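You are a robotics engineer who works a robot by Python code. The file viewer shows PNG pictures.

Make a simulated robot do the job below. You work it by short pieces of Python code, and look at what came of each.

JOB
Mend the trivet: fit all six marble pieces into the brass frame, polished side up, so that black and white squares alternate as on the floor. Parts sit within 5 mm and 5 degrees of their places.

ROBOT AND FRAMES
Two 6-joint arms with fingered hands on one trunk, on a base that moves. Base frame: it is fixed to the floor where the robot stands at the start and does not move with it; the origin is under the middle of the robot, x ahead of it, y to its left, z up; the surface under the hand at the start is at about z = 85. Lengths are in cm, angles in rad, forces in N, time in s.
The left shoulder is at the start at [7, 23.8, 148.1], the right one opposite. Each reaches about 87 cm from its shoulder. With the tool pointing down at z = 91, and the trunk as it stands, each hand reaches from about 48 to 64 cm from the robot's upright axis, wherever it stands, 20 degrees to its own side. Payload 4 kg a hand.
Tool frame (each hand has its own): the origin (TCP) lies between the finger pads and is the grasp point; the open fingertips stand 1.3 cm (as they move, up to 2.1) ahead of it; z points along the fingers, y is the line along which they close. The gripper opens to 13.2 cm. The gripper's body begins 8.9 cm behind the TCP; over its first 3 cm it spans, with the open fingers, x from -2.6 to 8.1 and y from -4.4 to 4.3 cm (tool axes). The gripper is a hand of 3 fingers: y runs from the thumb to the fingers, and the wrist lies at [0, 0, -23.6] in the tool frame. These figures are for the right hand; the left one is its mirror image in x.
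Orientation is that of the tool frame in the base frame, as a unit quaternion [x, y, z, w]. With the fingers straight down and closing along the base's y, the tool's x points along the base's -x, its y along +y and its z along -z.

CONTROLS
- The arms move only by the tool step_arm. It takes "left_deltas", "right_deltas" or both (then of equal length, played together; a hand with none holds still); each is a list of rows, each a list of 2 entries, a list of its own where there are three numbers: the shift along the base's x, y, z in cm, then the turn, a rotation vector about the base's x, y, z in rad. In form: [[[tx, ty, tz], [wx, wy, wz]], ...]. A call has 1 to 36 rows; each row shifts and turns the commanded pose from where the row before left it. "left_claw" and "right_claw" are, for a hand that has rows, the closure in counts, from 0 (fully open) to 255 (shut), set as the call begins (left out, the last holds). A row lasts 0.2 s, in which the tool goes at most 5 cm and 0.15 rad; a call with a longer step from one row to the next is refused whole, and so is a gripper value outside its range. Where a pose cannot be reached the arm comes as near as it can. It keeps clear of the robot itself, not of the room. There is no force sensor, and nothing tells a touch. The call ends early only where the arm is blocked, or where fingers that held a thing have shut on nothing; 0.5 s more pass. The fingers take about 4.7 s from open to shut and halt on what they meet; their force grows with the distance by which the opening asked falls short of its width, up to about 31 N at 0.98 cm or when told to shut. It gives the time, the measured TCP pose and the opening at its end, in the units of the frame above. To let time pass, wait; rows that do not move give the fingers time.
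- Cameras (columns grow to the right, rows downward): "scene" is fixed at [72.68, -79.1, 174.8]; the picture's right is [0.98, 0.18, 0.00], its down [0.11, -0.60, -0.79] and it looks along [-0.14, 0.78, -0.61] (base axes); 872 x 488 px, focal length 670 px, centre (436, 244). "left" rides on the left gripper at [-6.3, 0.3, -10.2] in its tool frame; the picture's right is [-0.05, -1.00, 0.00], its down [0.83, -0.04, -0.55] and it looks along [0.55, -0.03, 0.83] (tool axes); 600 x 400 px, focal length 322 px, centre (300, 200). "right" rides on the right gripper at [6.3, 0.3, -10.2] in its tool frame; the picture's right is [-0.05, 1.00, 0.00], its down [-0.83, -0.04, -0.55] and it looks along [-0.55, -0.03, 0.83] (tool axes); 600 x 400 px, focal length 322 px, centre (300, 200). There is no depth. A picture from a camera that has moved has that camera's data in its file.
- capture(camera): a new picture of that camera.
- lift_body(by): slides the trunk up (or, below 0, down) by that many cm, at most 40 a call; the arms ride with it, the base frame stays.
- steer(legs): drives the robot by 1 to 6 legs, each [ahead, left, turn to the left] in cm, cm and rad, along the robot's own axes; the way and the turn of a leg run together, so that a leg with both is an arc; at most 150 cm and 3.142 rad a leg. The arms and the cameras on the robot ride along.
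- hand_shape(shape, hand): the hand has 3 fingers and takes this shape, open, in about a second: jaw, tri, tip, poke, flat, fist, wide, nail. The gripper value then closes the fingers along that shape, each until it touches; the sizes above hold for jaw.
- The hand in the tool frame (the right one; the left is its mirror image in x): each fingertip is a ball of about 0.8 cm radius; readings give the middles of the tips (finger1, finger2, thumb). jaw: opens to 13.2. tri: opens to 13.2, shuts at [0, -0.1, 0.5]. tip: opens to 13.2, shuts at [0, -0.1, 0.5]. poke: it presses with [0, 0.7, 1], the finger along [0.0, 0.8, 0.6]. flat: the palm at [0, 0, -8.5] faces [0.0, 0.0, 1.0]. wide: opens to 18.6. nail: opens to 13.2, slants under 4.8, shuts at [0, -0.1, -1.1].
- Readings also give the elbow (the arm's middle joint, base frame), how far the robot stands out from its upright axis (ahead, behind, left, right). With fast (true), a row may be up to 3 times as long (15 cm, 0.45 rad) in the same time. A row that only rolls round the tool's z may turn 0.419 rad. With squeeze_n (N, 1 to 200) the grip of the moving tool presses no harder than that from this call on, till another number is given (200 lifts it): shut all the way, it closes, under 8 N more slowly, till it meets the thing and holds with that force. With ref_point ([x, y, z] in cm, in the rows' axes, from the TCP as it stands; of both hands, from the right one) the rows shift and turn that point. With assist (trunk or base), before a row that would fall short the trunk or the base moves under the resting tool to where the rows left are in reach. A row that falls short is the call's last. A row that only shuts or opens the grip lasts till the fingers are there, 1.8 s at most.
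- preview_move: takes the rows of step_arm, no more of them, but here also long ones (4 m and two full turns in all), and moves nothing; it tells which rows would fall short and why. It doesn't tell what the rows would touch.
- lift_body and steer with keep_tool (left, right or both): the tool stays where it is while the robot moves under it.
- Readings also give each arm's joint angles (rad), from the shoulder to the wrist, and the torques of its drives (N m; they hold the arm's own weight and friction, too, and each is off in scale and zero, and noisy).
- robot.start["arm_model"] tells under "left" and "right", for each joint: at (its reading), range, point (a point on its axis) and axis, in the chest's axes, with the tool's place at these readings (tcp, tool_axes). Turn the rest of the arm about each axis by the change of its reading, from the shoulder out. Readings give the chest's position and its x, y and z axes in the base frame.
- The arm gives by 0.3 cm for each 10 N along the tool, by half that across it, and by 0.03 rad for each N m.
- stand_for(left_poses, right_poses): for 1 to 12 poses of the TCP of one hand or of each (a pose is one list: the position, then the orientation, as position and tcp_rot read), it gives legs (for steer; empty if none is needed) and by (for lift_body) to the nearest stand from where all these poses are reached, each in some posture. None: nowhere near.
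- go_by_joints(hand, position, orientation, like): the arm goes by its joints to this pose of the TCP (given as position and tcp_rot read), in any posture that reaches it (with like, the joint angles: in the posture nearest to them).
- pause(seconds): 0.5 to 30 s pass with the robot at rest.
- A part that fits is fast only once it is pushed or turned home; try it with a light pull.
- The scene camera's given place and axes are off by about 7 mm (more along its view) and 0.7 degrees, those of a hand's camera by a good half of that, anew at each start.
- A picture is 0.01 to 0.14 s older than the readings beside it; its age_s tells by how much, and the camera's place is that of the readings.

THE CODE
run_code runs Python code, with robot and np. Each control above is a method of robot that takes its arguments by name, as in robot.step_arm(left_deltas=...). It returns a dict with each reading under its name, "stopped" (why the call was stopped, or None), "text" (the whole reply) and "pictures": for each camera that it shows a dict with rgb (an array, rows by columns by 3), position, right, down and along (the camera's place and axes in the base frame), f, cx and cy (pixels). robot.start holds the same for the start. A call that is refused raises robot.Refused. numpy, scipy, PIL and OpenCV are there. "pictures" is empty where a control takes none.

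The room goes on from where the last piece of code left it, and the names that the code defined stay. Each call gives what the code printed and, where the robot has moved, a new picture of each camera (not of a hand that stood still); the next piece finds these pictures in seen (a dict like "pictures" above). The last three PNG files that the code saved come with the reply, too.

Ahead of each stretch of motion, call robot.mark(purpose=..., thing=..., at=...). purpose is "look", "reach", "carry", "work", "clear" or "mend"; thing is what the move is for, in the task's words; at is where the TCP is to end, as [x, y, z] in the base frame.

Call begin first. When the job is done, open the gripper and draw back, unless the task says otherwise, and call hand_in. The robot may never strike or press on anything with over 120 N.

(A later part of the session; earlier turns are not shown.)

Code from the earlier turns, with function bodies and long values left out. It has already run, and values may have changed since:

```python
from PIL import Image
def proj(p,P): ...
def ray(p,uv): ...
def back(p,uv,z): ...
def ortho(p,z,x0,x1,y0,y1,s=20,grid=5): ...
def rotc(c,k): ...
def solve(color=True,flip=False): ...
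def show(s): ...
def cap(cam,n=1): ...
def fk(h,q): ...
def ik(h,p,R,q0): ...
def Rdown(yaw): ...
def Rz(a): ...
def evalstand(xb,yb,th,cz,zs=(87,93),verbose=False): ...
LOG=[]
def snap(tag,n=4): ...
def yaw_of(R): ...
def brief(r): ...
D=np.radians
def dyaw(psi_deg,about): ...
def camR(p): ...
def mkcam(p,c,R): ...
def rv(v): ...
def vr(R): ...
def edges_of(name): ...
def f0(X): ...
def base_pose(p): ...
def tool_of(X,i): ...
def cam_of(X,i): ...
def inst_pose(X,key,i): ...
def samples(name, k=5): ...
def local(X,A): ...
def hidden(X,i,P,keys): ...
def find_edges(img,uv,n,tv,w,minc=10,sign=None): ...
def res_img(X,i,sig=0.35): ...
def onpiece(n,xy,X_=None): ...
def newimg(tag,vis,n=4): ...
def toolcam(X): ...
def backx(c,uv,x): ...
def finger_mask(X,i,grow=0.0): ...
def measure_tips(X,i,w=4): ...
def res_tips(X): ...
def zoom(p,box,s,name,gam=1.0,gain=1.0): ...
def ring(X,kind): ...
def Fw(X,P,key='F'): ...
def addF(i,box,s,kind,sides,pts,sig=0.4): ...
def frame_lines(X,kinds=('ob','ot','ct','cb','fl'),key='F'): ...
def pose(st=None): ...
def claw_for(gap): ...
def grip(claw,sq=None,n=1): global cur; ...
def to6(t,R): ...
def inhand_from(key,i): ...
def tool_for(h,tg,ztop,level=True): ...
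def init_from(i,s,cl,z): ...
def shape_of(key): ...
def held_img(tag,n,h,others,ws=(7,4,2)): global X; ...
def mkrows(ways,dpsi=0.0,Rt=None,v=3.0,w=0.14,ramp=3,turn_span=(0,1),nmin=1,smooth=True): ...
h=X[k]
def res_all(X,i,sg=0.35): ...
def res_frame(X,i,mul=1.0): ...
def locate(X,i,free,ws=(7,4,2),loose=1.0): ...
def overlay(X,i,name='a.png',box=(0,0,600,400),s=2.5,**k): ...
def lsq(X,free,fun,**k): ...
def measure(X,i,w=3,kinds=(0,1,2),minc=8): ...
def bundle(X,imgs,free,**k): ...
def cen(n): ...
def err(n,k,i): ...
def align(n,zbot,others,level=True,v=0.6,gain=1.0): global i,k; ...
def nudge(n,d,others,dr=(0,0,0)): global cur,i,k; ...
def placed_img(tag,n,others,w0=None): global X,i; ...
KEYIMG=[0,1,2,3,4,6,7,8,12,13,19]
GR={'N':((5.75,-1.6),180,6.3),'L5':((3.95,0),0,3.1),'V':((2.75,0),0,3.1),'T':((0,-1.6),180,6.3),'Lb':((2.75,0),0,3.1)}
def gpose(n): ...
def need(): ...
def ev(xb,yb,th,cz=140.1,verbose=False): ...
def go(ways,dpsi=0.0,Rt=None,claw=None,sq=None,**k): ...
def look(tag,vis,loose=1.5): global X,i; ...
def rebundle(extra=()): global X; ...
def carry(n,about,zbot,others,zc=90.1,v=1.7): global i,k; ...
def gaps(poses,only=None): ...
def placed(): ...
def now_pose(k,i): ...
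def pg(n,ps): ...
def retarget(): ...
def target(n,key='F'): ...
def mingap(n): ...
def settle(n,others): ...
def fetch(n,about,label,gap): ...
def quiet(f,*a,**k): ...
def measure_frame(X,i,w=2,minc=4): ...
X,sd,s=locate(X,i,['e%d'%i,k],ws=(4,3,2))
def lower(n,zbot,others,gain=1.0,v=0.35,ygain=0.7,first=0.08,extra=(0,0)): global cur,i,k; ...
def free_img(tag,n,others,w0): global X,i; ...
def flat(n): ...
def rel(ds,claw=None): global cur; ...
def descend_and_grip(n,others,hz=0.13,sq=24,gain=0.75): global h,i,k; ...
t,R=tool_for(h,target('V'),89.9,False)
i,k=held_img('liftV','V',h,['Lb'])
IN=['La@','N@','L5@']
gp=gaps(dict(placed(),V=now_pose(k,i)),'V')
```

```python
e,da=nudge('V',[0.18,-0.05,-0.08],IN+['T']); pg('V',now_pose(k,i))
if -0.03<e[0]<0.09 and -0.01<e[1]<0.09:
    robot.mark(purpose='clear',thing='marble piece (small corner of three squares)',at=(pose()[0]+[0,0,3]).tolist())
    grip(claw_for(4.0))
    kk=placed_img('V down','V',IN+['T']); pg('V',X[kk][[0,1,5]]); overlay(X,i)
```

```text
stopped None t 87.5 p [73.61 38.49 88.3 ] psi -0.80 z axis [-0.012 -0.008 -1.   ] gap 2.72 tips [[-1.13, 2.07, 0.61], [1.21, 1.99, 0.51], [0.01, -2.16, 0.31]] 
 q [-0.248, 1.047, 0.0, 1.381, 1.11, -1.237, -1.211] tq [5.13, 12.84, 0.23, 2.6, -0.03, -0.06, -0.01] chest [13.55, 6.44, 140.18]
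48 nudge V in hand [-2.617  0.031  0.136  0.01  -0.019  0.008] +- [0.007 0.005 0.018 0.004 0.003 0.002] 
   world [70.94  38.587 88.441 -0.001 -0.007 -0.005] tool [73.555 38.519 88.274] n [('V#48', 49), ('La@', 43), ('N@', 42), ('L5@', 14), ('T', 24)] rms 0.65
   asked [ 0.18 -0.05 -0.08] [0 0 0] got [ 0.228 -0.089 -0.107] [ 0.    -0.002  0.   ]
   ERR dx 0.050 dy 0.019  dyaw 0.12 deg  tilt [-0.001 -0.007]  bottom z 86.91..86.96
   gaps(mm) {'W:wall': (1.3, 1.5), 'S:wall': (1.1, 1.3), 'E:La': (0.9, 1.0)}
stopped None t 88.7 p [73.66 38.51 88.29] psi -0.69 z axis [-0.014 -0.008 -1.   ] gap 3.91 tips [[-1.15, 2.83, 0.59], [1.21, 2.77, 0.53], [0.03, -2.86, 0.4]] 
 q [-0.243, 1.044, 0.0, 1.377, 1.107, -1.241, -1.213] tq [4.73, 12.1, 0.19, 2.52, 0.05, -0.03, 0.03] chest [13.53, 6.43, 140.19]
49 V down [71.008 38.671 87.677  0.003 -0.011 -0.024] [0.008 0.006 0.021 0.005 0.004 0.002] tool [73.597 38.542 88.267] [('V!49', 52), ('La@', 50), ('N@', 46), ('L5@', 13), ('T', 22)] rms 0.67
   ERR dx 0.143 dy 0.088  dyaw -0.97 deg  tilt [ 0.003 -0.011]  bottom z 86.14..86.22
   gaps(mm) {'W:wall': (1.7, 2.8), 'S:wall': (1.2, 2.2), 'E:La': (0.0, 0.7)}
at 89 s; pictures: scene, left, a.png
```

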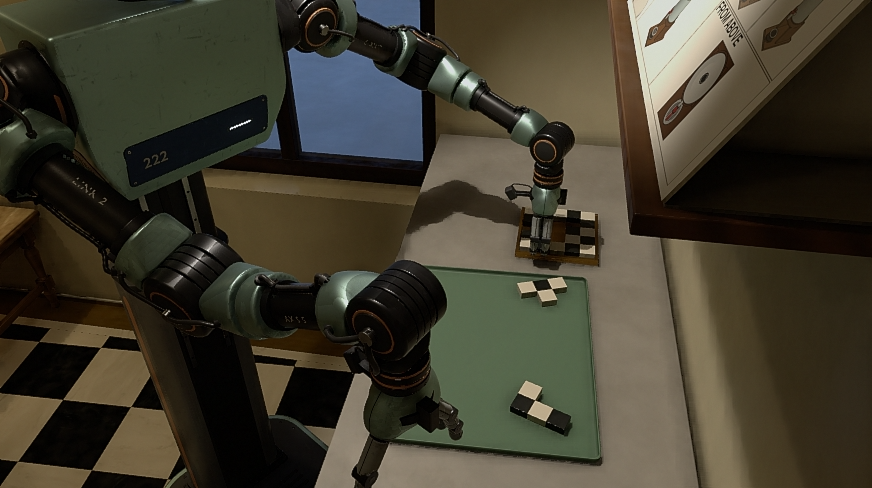

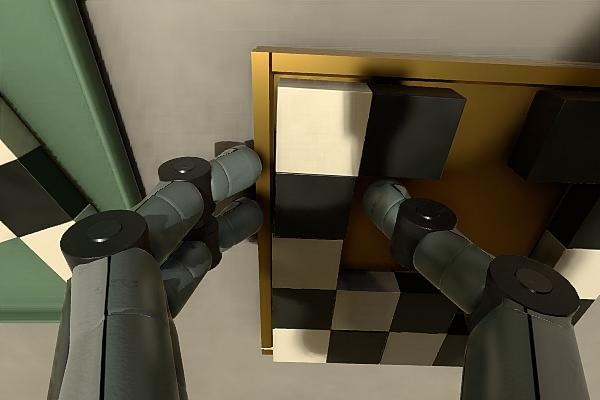

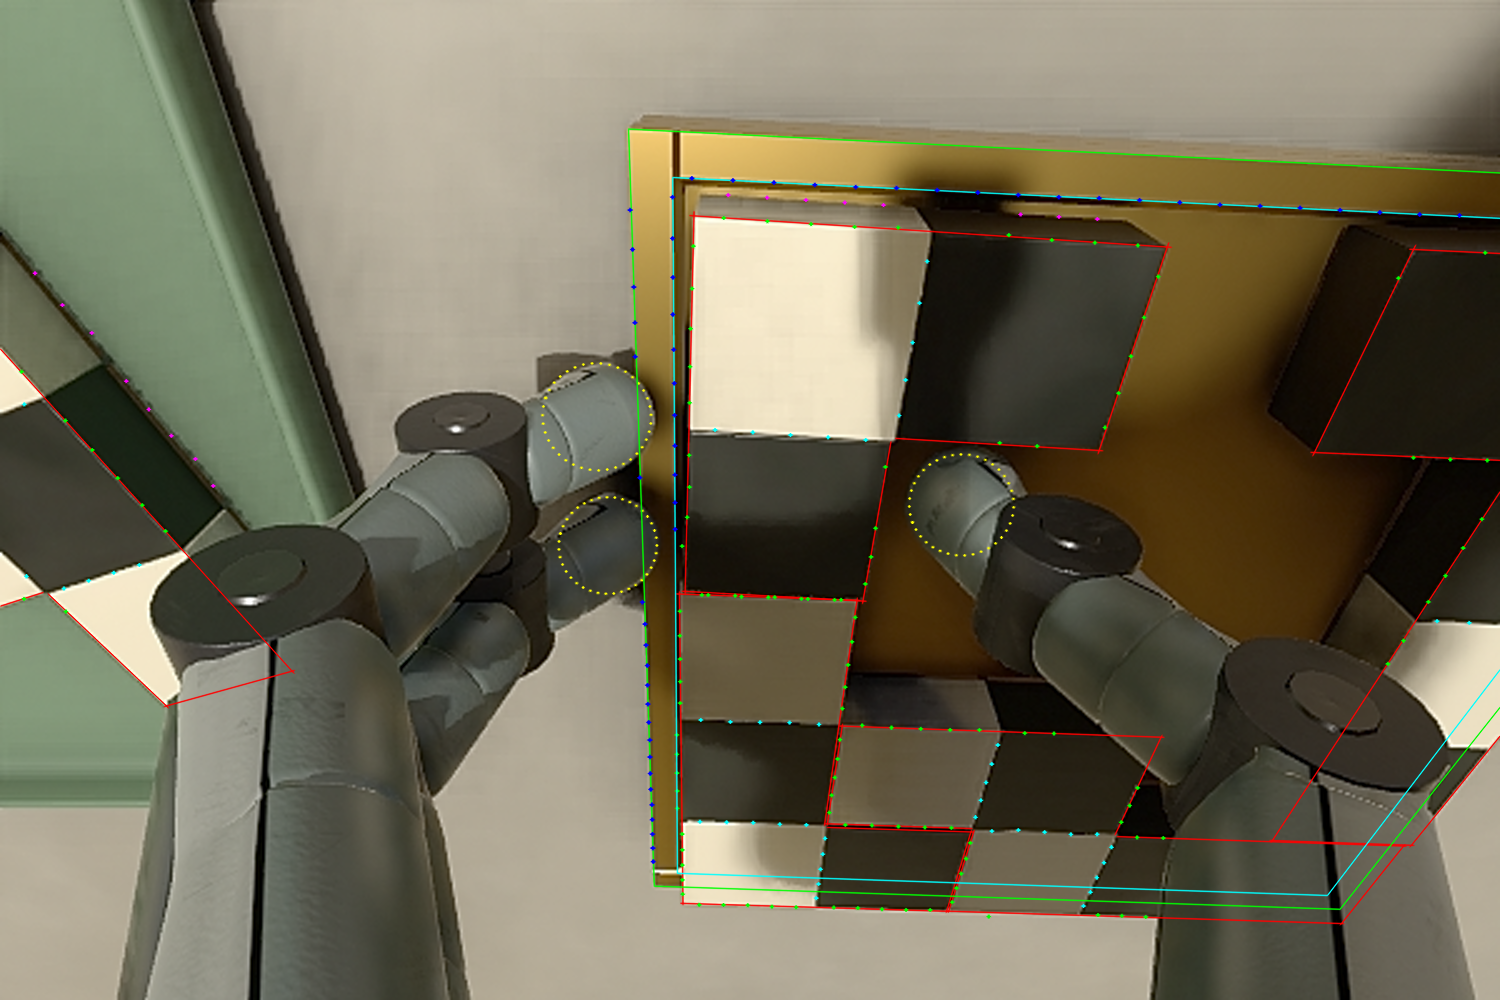

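```python
robot.mark(purpose='work',thing='marble piece (small corner of three squares)',at=(pose()[0]+[-.36,-.52,0]).tolist())
rel([[-0.12,-0.27,0],[-0.13,-0.14,0],[-0.11,-0.11,0]])
kk=free_img('V push','V',IN+['T'],[X[kk],flat('V')]); overlay(X,i)
```

```text
stopped None t 89.7 p [73.16 37.97 88.3 ] psi -0.69 z axis [-0.014 -0.008 -1.   ] gap 3.93 tips [[-1.15, 2.83, 0.59], [1.21, 2.77, 0.53], [0.03, -2.86, 0.4]] 
 q [-0.258, 1.049, 0.0, 1.407, 1.105, -1.241, -1.187] tq [4.15, 12.75, 0.21, 2.76, 0.21, -0.02, 0.03] chest [13.53, 6.44, 140.19]
50 V push [70.812 38.504 87.747 -0.015 -0.048 -0.016] tool [73.183 37.982 88.358] [('V!50', 52), ('La@', 50), ('N@', 42), ('L5@', 9), ('T', 25)] good 30 rms 0.83
   ERR dx -0.006 dy -0.098  dyaw -0.52 deg  tilt [-0.015 -0.048]  bottom z 86.08..86.48
   gaps(mm) {'W:wall': (0.6, 1.1), 'S:wall': (-0.3, 0.2), 'E:La': (1.4, 1.8)}
at 90 s; pictures: scene, left, a.png
```

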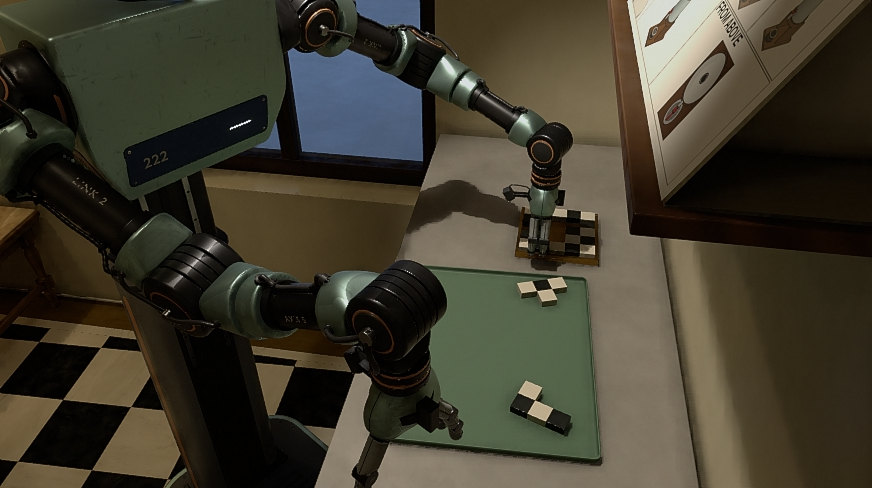

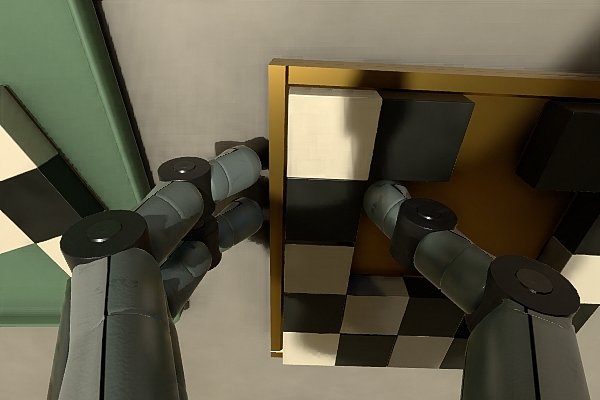

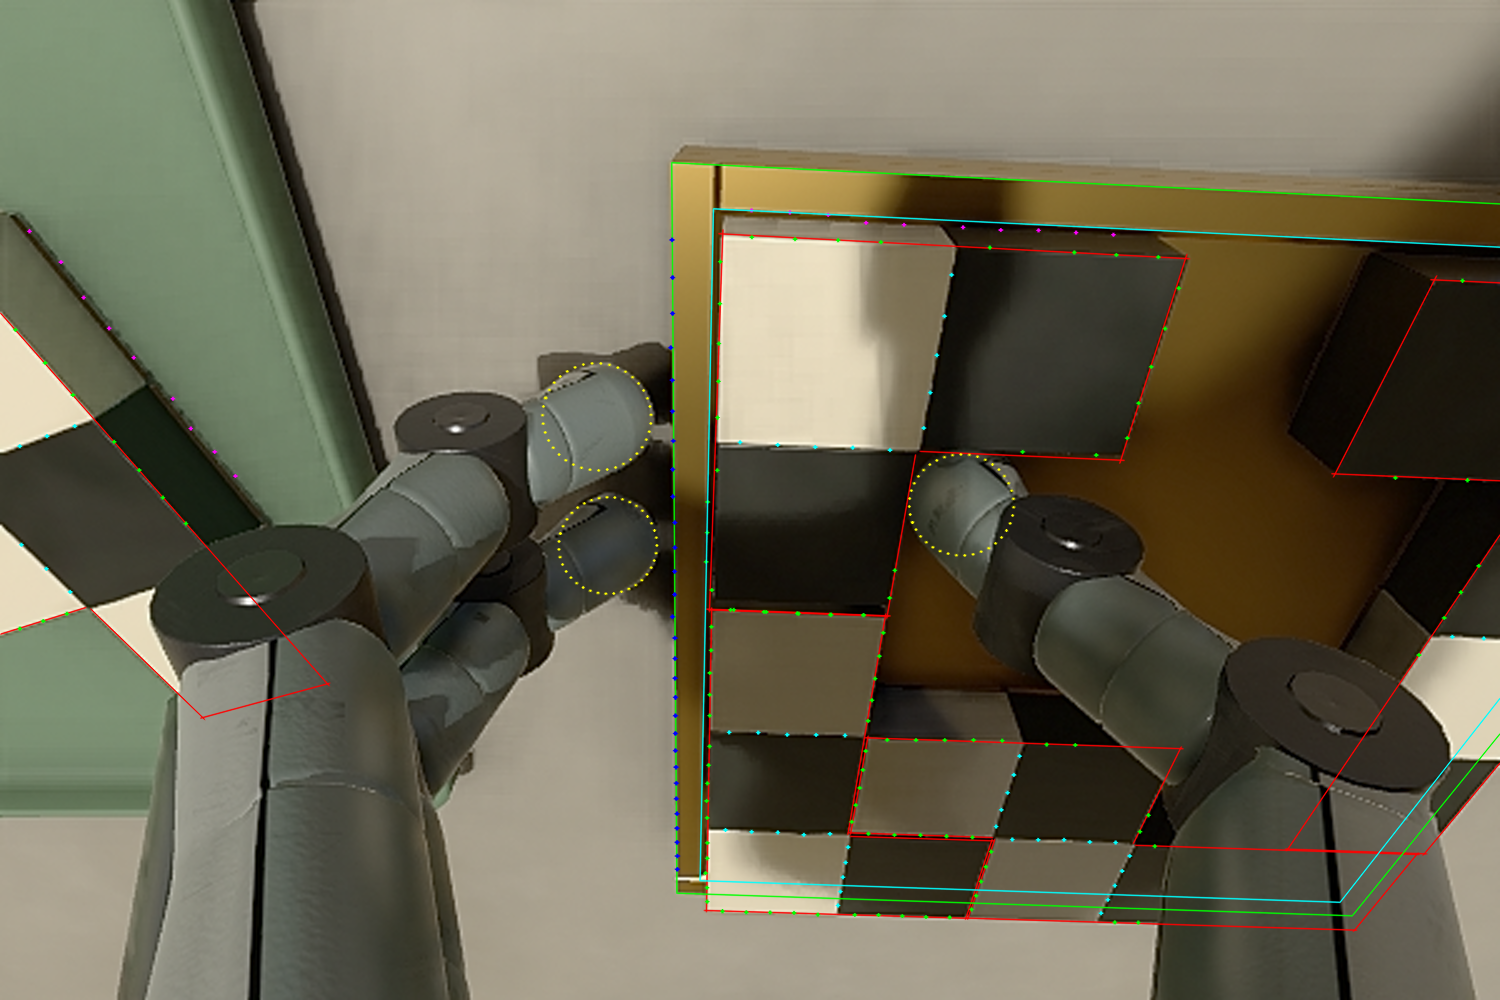

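```python
KEYIMG.append(49) if False else None
settle('V',IN+['T']); X['V@']=np.array([70.82,38.47,-0.008])
X,sd,s=locate(X,i,['e%d'%i,'V@'],ws=(4,2)); quiet(rebundle); IN=IN+['V@']
for n in placed(): print(n,X[n+'@']); pg(n,X[n+'@'])
retarget(); pg('T',target('T')); pg('Lb',target('Lb'))
ims=[]
for z in (85.55,86.3):
    row=[]
    for j in (1,2,45,12):
        o=ortho(dict(cam_of(X,j),rgb=np.clip(LOG[j]['avg']*1.6,0,255).astype(np.uint8)),z,71,79,26,33,45,grid=1); row.append(o)
    ims.append(np.hstack(row))
Image.fromarray(np.vstack(ims)).save('b.png'); overlay(X,i,'a.png',(250,40,520,270),4.5)
```

```text
L5 [71.042 51.413 -0.006]
   gaps(mm) {'N:wall': (0.3, 0.5), 'W:wall': (1.3, 1.4), 'E:N': (0.3, 0.4)}
V [70.811 38.506 -0.007]
   gaps(mm) {'W:wall': (0.0, 0.1), 'S:wall': (0.3, 0.4), 'E:La': (2.3, 2.4)}
N [83.763 51.184  4.708]
   gaps(mm) {'N:wall': (1.7, 1.8), 'W:L5': (0.3, 0.4), 'E:wall': (1.0, 1.4), 'S:La': (0.5, 0.7), 'E:La': (1.2, 1.3)}
La [83.729 38.442  1.569]
   gaps(mm) {'S:wall': (0.2, 0.8), 'E:wall': (0.6, 1.0), 'W:V': (2.3, 2.4), 'N:N': (0.5, 0.7), 'W:N': (1.2, 1.3)}
   gaps(mm) {'S:V': (1.5, 1.9), 'W:V': (1.6, 1.9), 'N:L5': (1.4, 2.0), 'W:L5': (0.7, 1.0), 'W:wall': (0.8, 1.0)}
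   gaps(mm) {'N:L5': (1.7, 2.0), 'S:N': (1.9, 2.1), 'E:N': (0.9, 1.4), 'S:La': (1.6, 1.9)}
at 90 s; pictures: b.png, a.png
```

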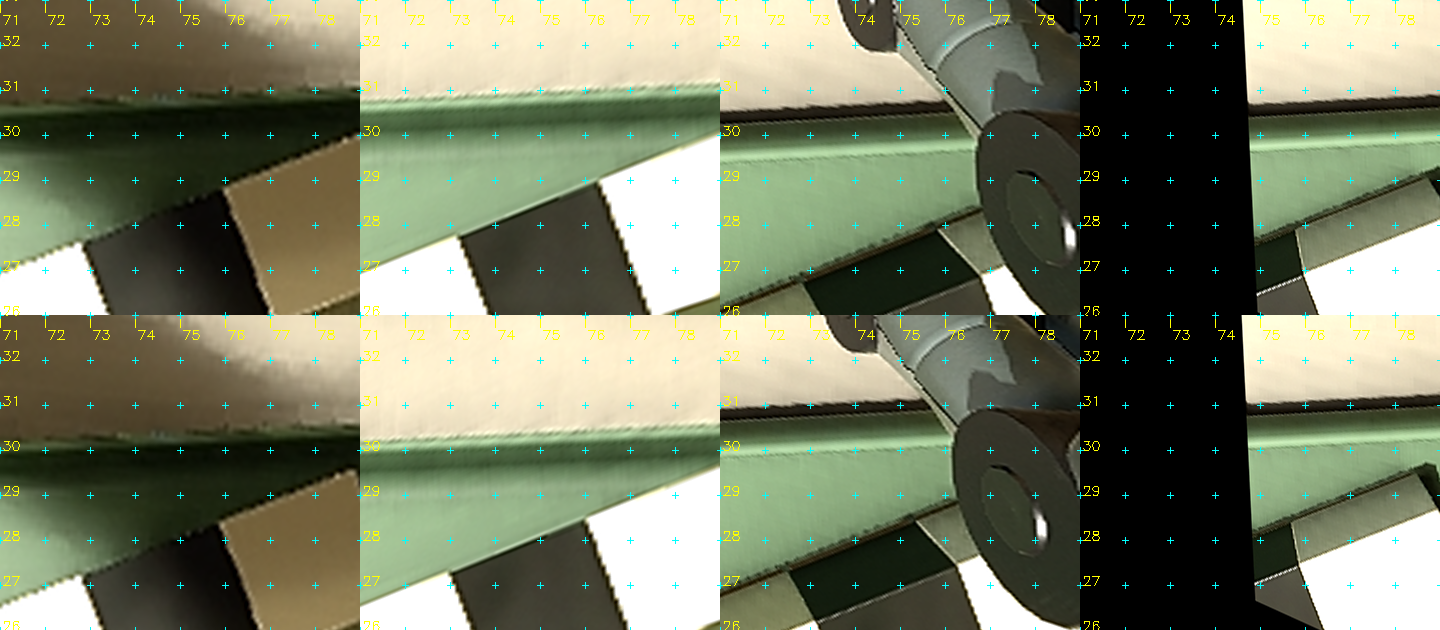

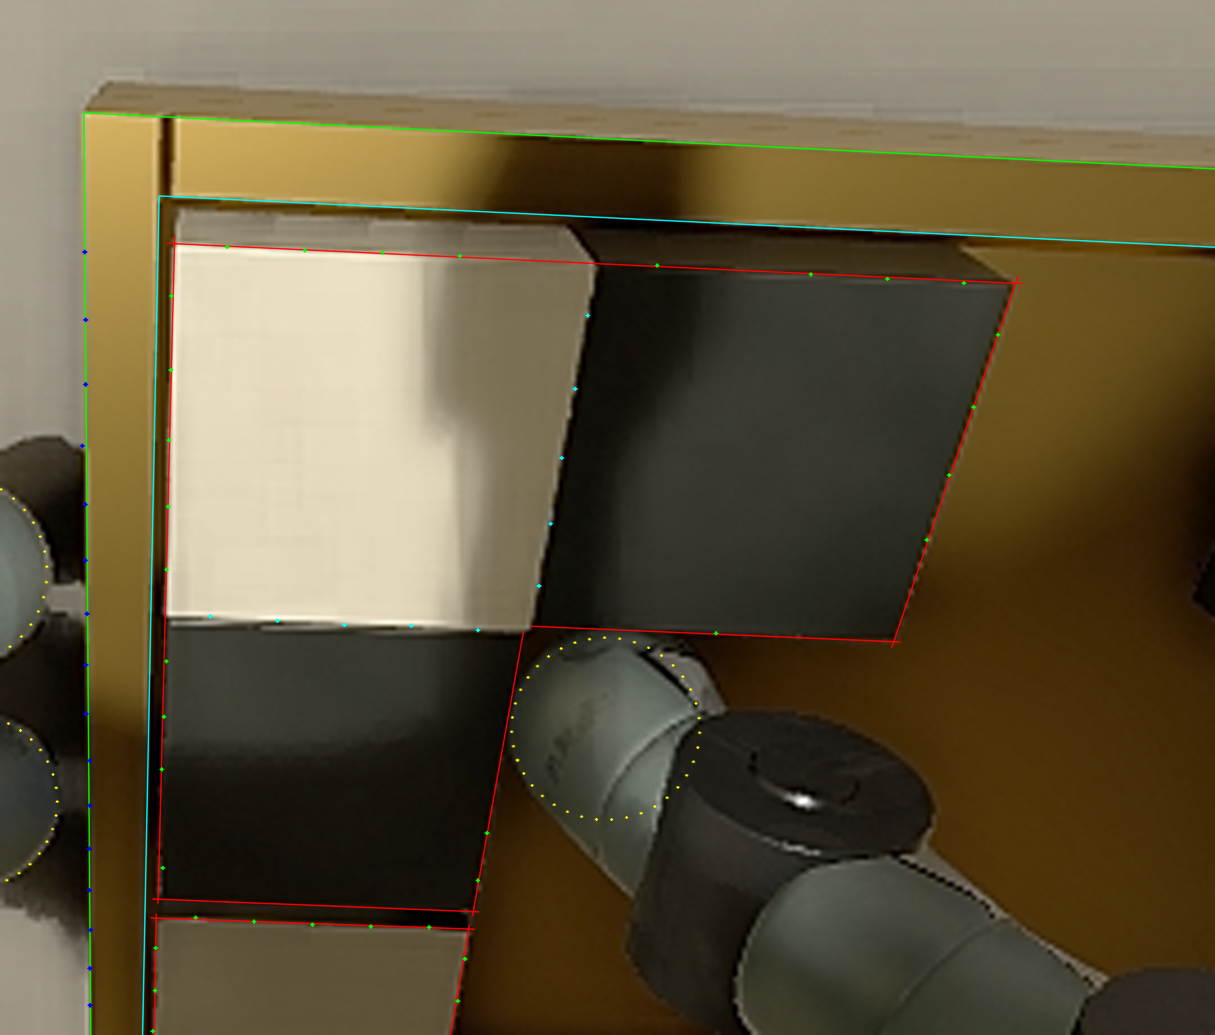

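```python
GR['T']=((0,-1.7),180,6.3)
g,psi=gpose('T')
robot.mark(purpose='clear',thing='marble piece (small corner of three squares)',at=(pose()[0]+[0.25,0.3,1.7]).tolist())
rel([[0.2,0.25,0.15],[0.05,0.05,1.55]])
robot.mark(purpose='reach',thing='marble piece (T)',at=[g[0],g[1],86.9])
p0=pose()[0]; tt=np.array([g[0],g[1],89.0])
go([p0+(tt-p0)*0.4+[0,0,0.9],tt],dyaw(psi,200),Rdown(D(psi)),claw=claw_for(7.2),w=0.148,ramp=2)
look('overT',['T','V@']); print(g,psi)
KEYIMG.append(i); quiet(rebundle); print(gpose('T'),pose()[0])
overlay(X,i)
```

```text
stopped None t 90.6 p [73.48 38.51 90.03] psi -0.69 z axis [-0.014 -0.008 -1.   ] gap 3.93 tips [[-1.15, 2.83, 0.59], [1.21, 2.77, 0.53], [0.03, -2.86, 0.4]] 
 q [-0.29, 1.114, 0.0, 1.433, 1.168, -1.23, -1.168] tq [5.09, 12.54, 0.26, 1.89, 0.16, -0.12, -0.05] chest [13.5, 6.43, 140.18]
25 rows
stopped None t 95.9 p [75.34 24.4  89.05] psi -158.80 z axis [-0.005  0.003 -1.   ] gap 7.12 tips [[-1.16, 4.23, 0.53], [1.2, 4.31, 0.45], [0.04, -4.54, 0.41]] 
 q [0.077, 0.674, 0.0, 1.466, 0.67, -1.567, 2.428] tq [8.25, 9.0, 0.21, 5.24, -0.06, -0.07, -0.01] chest [13.6, 6.28, 140.19]
51 overT e [-0.045 -0.016 -0.018 -0.001  0.001 -0.   ] tool [75.247 24.341 89.086] psi -158.78 [-0.005  0.002 -1.   ] rms 0.66 [('T', 75)]
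[75.44  24.386] 201.30519296023505
(array([75.444, 24.387]), np.float64(201.30753949831006)) [75.254 24.343 89.088]
at 96 s; pictures: scene, left, a.png
```

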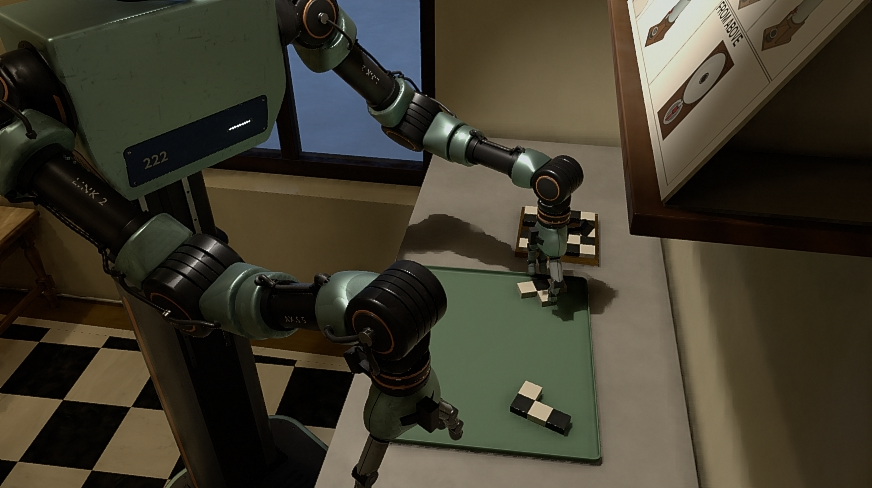

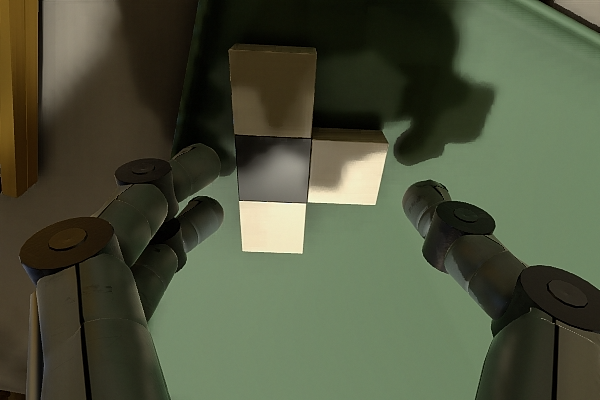

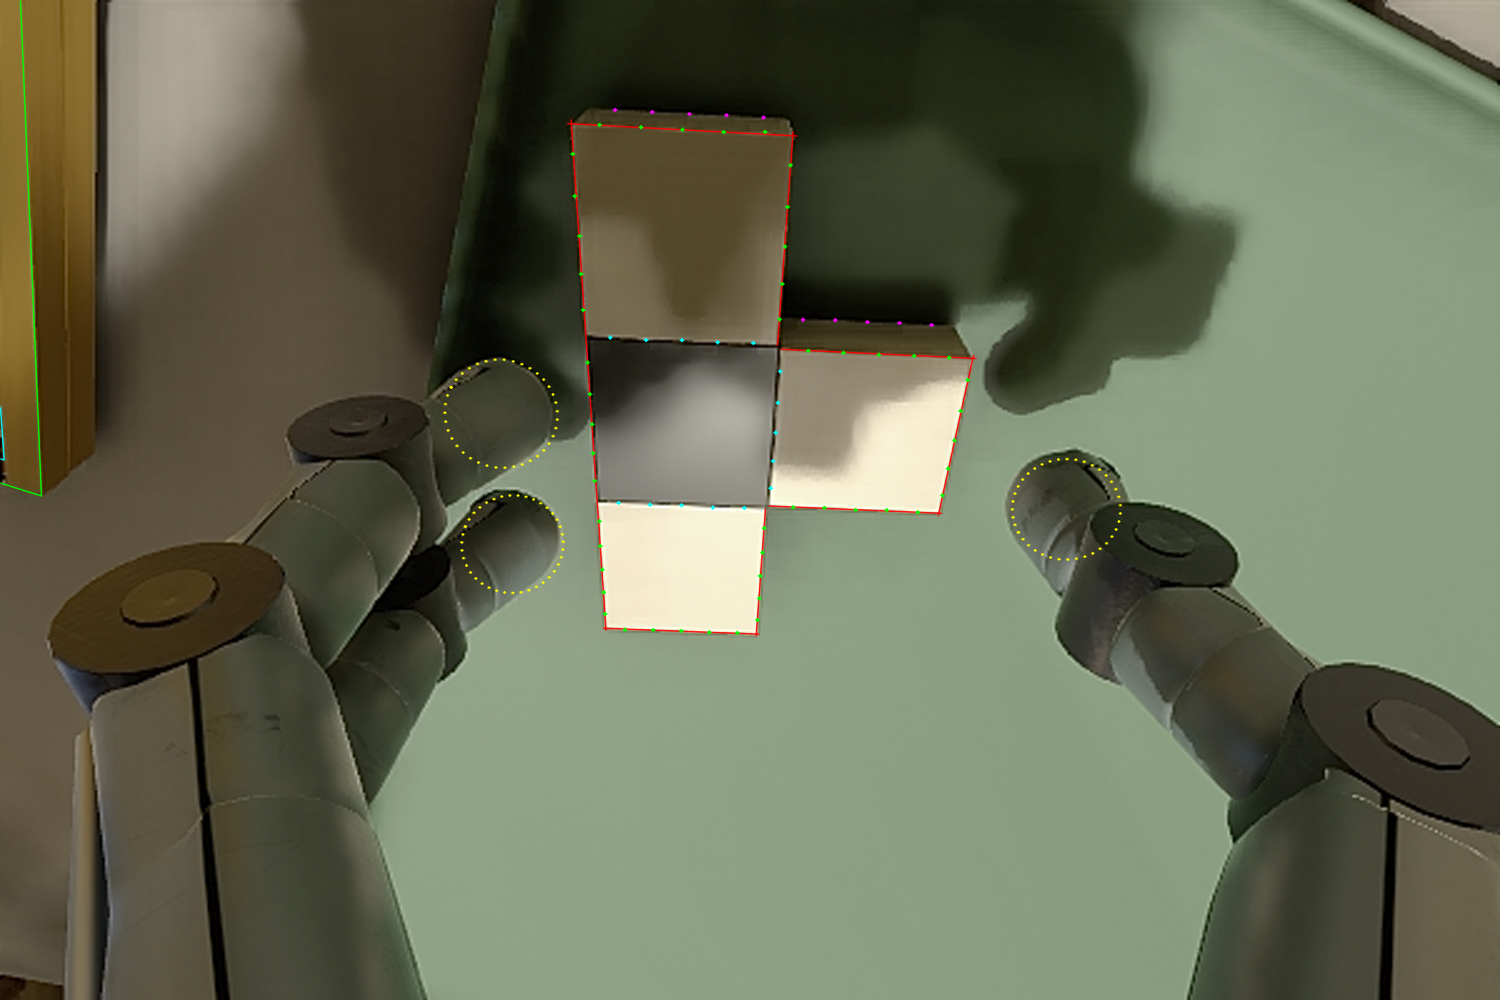

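```python
GR['T']=((0,-1.64),180,6.3)
descend_and_grip('T',['V@'],hz=0.11,gain=0.6)
t,R=tool_for(h,target('T'),89.9,False)
robot.mark(purpose='carry',thing='marble piece (T)',at=[t[0],t[1],88.25])
go([pose()[0]+[0,0,1.2]],v=0.62)
i,k=held_img('liftT','T',h,['V@']); print(X[k]-h)
if np.abs(X[k]-h)[:3].max()<0.08 and np.abs(X[k]-h)[3:].max()<0.025 and X[k][2]>0.08:
    carry('T',-111,88.05,IN,zc=89.9,v=1.6)
    KEYIMG.append(i); quiet(rebundle); retarget(); err('T',k,i); pg('T',now_pose(k,i)); pg('T',target('T'))
overlay(X,i)
```

```text
3 rows
stopped None t 96.9 p [75.36 24.49 86.85] psi -158.91 z axis [ 0.001 -0.008 -1.   ] gap 7.11 tips [[-1.16, 4.23, 0.53], [1.2, 4.31, 0.45], [0.04, -4.54, 0.41]] 
 q [0.08, 0.646, 0.0, 1.4, 0.648, -1.506, 2.388] tq [7.92, 8.31, 0.26, 4.77, -0.16, 0.08, -0.01] chest [13.59, 6.28, 140.19]
52 at T e [ 0.033  0.085  0.026 -0.     0.     0.001] tool [75.413 24.557 86.894] psi -158.92 [ 0.002 -0.007 -1.   ] rms 0.66 [('T', 75)]
   grasp point in the tool [0.033 0.11  0.131]
stopped None t 98.2 p [75.37 24.49 86.81] psi -158.91 z axis [ 0.005 -0.005 -1.   ] gap 5.7 tips [[-1.2, 3.77, 0.51], [1.19, 3.74, 0.52], [-0.05, -3.66, 0.39]] 
 q [0.08, 0.644, 0.0, 1.4, 0.646, -1.506, 2.388] tq [8.06, 9.12, 0.22, 5.34, 0.08, 0.03, -0.01] chest [13.61, 6.28, 140.18]
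53 grip T in hand [ 0.045 -1.555  0.174 -0.001  0.    -3.138] +- [0.007 0.003 0.012 0.003 0.002 0.001] 
   world [74.795 25.913 86.989 -0.005 -0.004  0.371] tool [75.396 24.476 86.825] n [('T#53', 63)] rms 0.61
2 rows
stopped None t 99.1 p [75.39 24.46 88.17] psi -159.02 z axis [ 0.003 -0.006 -1.   ] gap 5.66 tips [[-1.2, 3.77, 0.51], [1.19, 3.74, 0.52], [-0.05, -3.66, 0.39]] 
 q [0.075, 0.665, 0.0, 1.442, 0.665, -1.536, 2.41] tq [8.09, 9.55, 0.2, 5.08, 0.09, 0.05, 0.01] chest [13.62, 6.3, 140.18]
54 liftT in hand [ 0.06  -1.556  0.166 -0.002  0.012 -3.137] +- [0.009 0.003 0.012 0.004 0.002 0.001] 
   world [74.763 25.798 88.307  0.002 -0.014  0.371] tool [75.377 24.366 88.149] n [('T#54', 60)] rms 0.63
[ 0.015 -0.    -0.008 -0.001  0.012  0.001]
23 rows
stopped None t 104.0 p [72.72 45.02 89.31] psi 89.19 z axis [-0.006  0.009 -1.   ] gap 5.66 tips [[-1.2, 3.77, 0.51], [1.19, 3.74, 0.52], [-0.05, -3.66, 0.39]] 
 q [-0.461, 1.241, 0.0, 1.337, 1.353, -1.052, 0.288] tq [3.87, 13.91, 0.17, 0.85, 0.11, 0.09, -0.03] chest [13.7, 6.52, 140.19]
55 overF T in hand [ 0.05  -1.554  0.158 -0.002  0.005 -3.136] +- [0.006 0.003 0.012 0.003 0.002 0.001] 
   world [74.313 45.024 89.487  0.003  0.004 -1.579] tool [72.757 44.996 89.338] n [('T#55', 59), ('La@', 12), ('N@', 38), ('L5@', 31), ('V@', 30)] rms 0.63
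   slip [-0.01   0.002 -0.009 -0.    -0.007  0.   ]
   ERR dx 0.164 dy 0.098  dyaw 0.39 deg  tilt [0.003 0.004]  bottom z 87.95..87.99
   ERR dx 0.160 dy 0.088  dyaw 0.37 deg  tilt [0.002 0.003]  bottom z 87.96..87.99
   gaps(mm) {'S:V': (2.4, 2.7), 'W:V': (3.6, 3.8), 'N:L5': (0.8, 0.9), 'W:L5': (2.2, 2.2), 'W:wall': (2.5, 2.5)}
   gaps(mm) {'S:V': (1.4, 2.1), 'W:V': (1.7, 2.1), 'N:L5': (1.4, 2.0), 'W:L5': (0.7, 1.0), 'W:wall': (0.8, 1.0)}
at 104 s; pictures: scene, left, a.png
```

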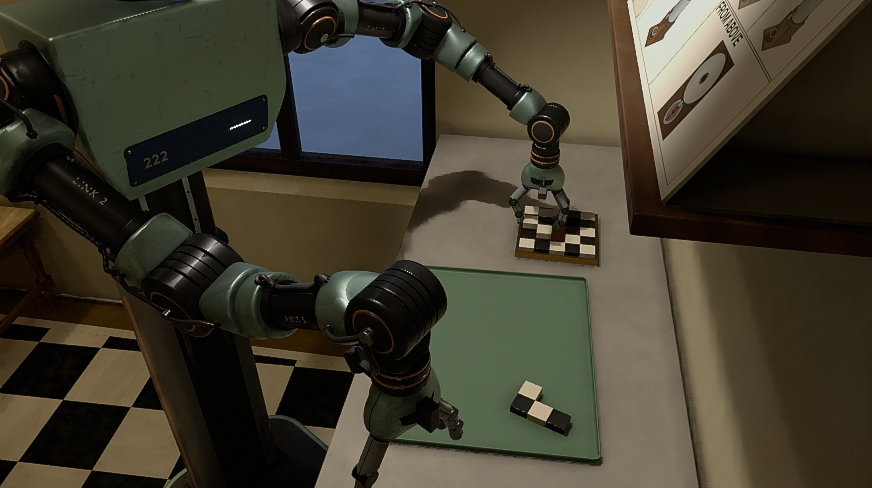

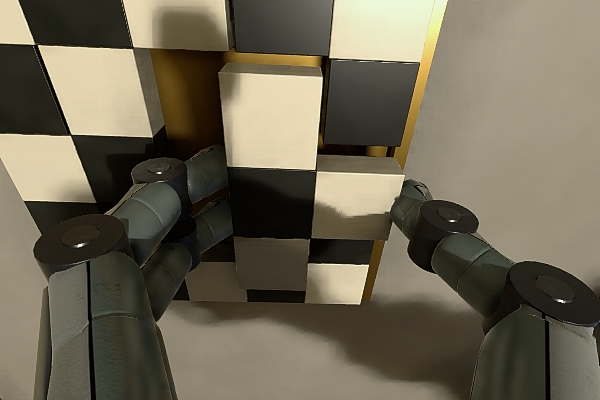

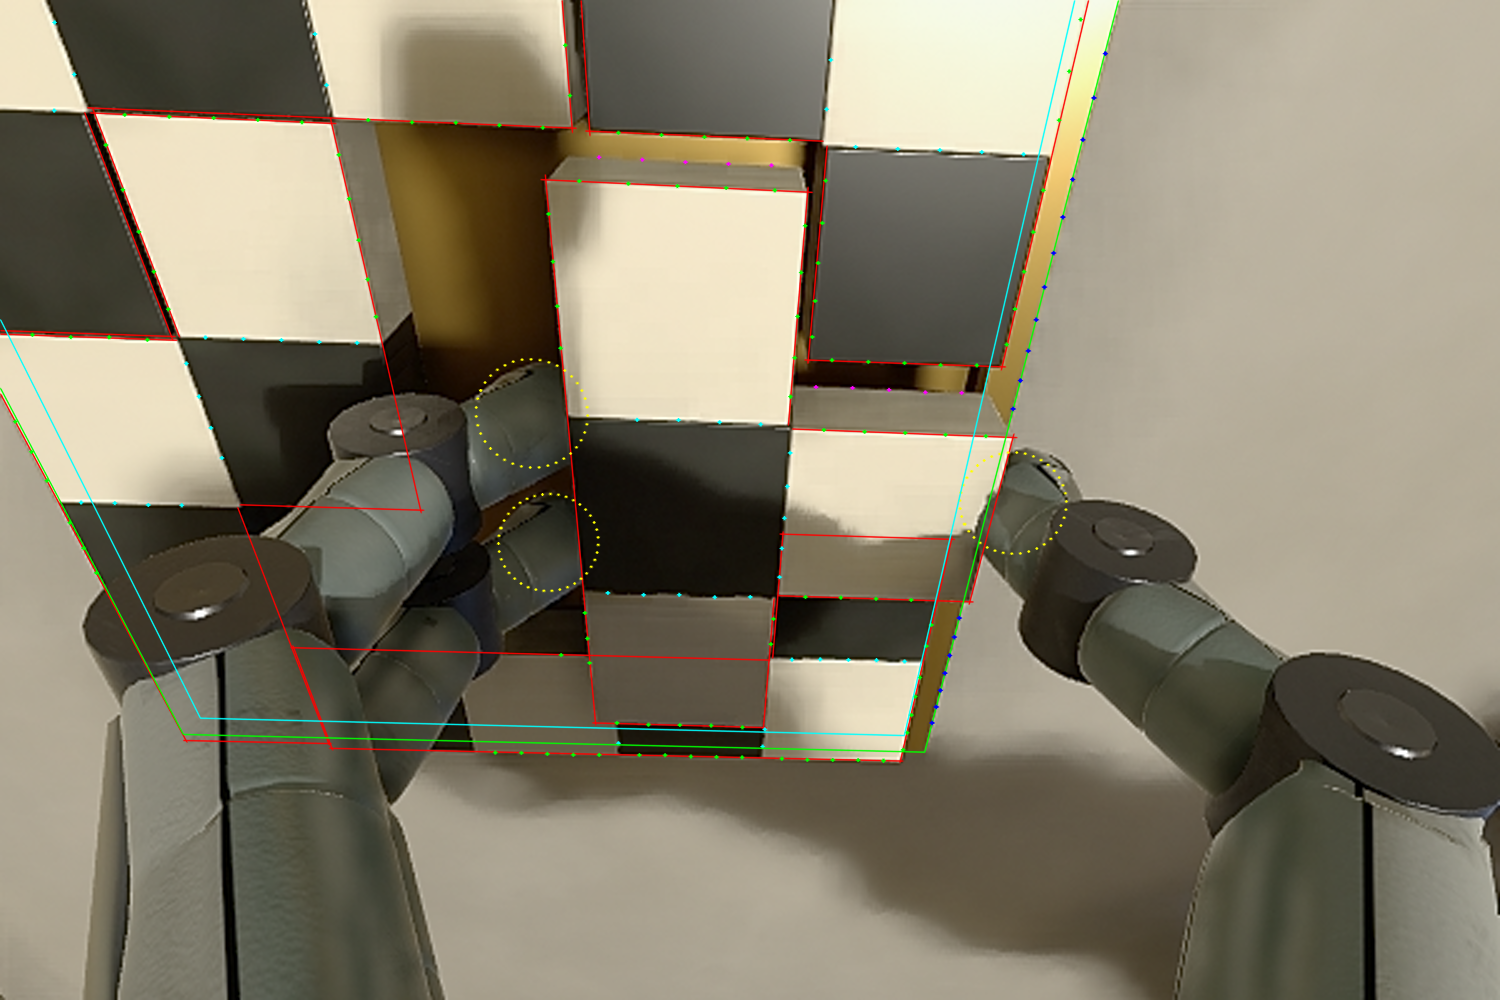

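```python
e,da=lower('T',87.6,IN,extra=(0.14,0),gain=0.6,ygain=0.3,first=0.18)
gp=gaps(dict(placed(),T=now_pose(k,i)),'T')
if min(min(v) for v in gp.values())>0.0:
    e,da=lower('T',87.0,IN,extra=(0.1,0),gain=0.7,ygain=0.3,first=0.2,v=0.22)
```

```text
stopped None t 105.0 p [72.91 44.73 88.85] psi 88.87 z axis [ 0.002  0.01  -1.   ] gap 5.66 tips [[-1.2, 3.77, 0.51], [1.19, 3.74, 0.52], [-0.05, -3.66, 0.39]] 
 q [-0.452, 1.222, 0.0, 1.337, 1.328, -1.051, 0.283] tq [4.5, 12.9, 0.28, 1.46, -0.01, -0.07, 0.04] chest [13.7, 6.52, 140.2]
56 lower T in hand [ 0.047 -1.556  0.161 -0.003  0.005 -3.136] +- [0.006 0.003 0.012 0.003 0.002 0.001] 
   world [74.261 44.884 89.073  0.004 -0.003 -1.587] tool [72.705 44.871 88.911] n [('T#56', 60), ('La@', 12), ('N@', 37), ('L5@', 33), ('V@', 26)] rms 0.56
   asked [-0.012 -0.051 -0.375] [ 0.     0.    -0.002] got [-0.048 -0.127 -0.429] [ 0.002 -0.006 -0.008]
   ERR dx 0.121 dy -0.042  dyaw -0.09 deg  tilt [ 0.004 -0.003]  bottom z 87.53..87.58
   gaps(mm) {'S:V': (0.9, 1.7), 'W:V': (2.8, 3.3), 'N:L5': (1.8, 2.4), 'W:L5': (1.9, 2.2), 'W:wall': (2.0, 2.2)}
stopped None t 105.9 p [72.76 44.78 88.44] psi 88.87 z axis [ 0.002  0.01  -1.   ] gap 5.66 tips [[-1.2, 3.77, 0.51], [1.19, 3.74, 0.52], [-0.05, -3.66, 0.39]] 
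 q [-0.422, 1.19, 0.0, 1.316, 1.299, -1.068, 0.269] tq [4.5, 13.32, 0.19, 0.98, -0.05, -0.07, -0.03] chest [13.7, 6.52, 140.19]
57 lower T in hand [ 0.042 -1.555  0.169 -0.002  0.007 -3.136] +- [0.007 0.003 0.013 0.003 0.002 0.001] 
   world [74.275 44.899 88.515  0.002 -0.002 -1.586] tool [72.72  44.891 88.345] n [('T#57', 52), ('La@', 10), ('N@', 34), ('L5@', 37), ('V@', 26)] rms 0.58
   asked [-0.014  0.029 -0.552] [0. 0. 0.] got [ 0.015  0.02  -0.566] [-0.001  0.001  0.   ]
   ERR dx 0.132 dy -0.031  dyaw -0.04 deg  tilt [ 0.002 -0.002]  bottom z 86.98..87.01
   gaps(mm) {'S:V': (1.0, 1.8), 'W:V': (3.0, 3.4), 'N:L5': (1.7, 2.3), 'W:L5': (2.0, 2.3), 'W:wall': (2.1, 2.3)}
at 106 s; pictures: scene, left
```

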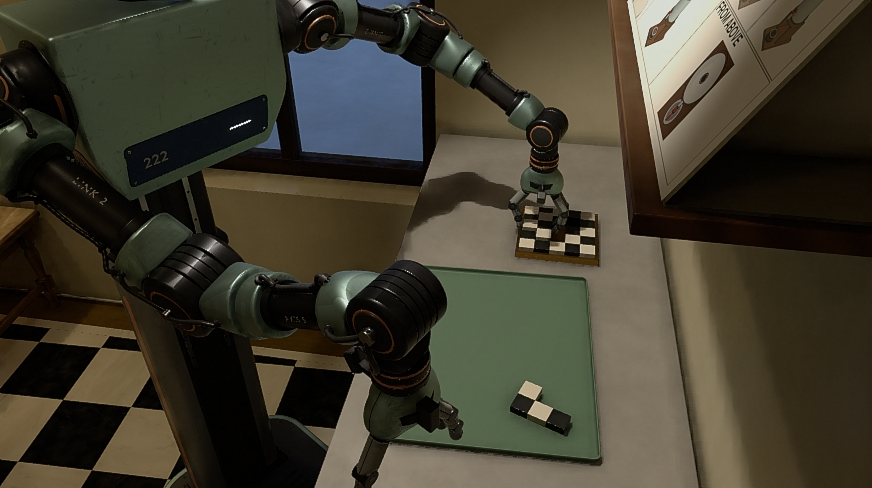

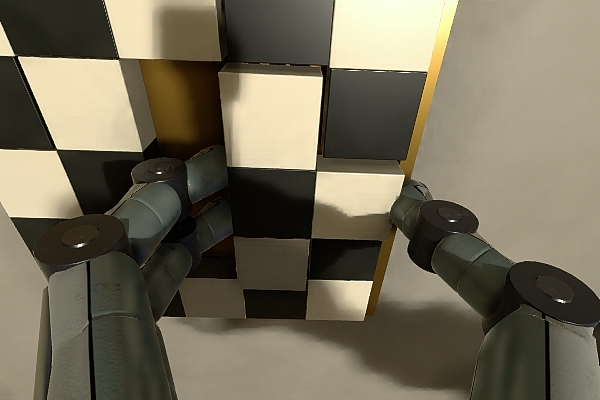

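```python
robot.mark(purpose='clear',thing='marble piece (T)',at=pose()[0].tolist())
grip(claw_for(7.1))
kk=placed_img('T down','T',IN,w0=now_pose(k,i)); pg('T',X[kk][[0,1,5]]); overlay(X,i)
```

```text
stopped None t 107.3 p [72.76 44.75 88.41] psi 88.87 z axis [ 0.002  0.01  -1.   ] gap 6.96 tips [[-1.19, 4.3, 0.48], [1.22, 4.2, 0.46], [-0.09, -4.37, 0.45]] 
 q [-0.421, 1.187, 0.0, 1.316, 1.295, -1.068, 0.267] tq [3.3, 13.3, 0.22, 1.32, 0.12, 0.1, 0.04] chest [13.67, 6.5, 140.2]
58 T down [74.19  44.883 87.72  -0.001 -0.    -1.581] [0.004 0.007 0.012 0.002 0.003 0.001] tool [72.722 44.859 88.304] [('T!58', 63), ('La@', 11), ('N@', 33), ('L5@', 49), ('V@', 31)] rms 0.62
   ERR dx 0.045 dy -0.055  dyaw 0.24 deg  tilt [-0.001 -0.   ]  bottom z 86.20..86.20
   gaps(mm) {'S:V': (0.9, 1.4), 'W:V': (2.4, 2.6), 'N:L5': (2.1, 2.4), 'W:L5': (1.1, 1.2), 'W:wall': (1.3, 1.4)}
at 107 s; pictures: scene, left, a.png
```

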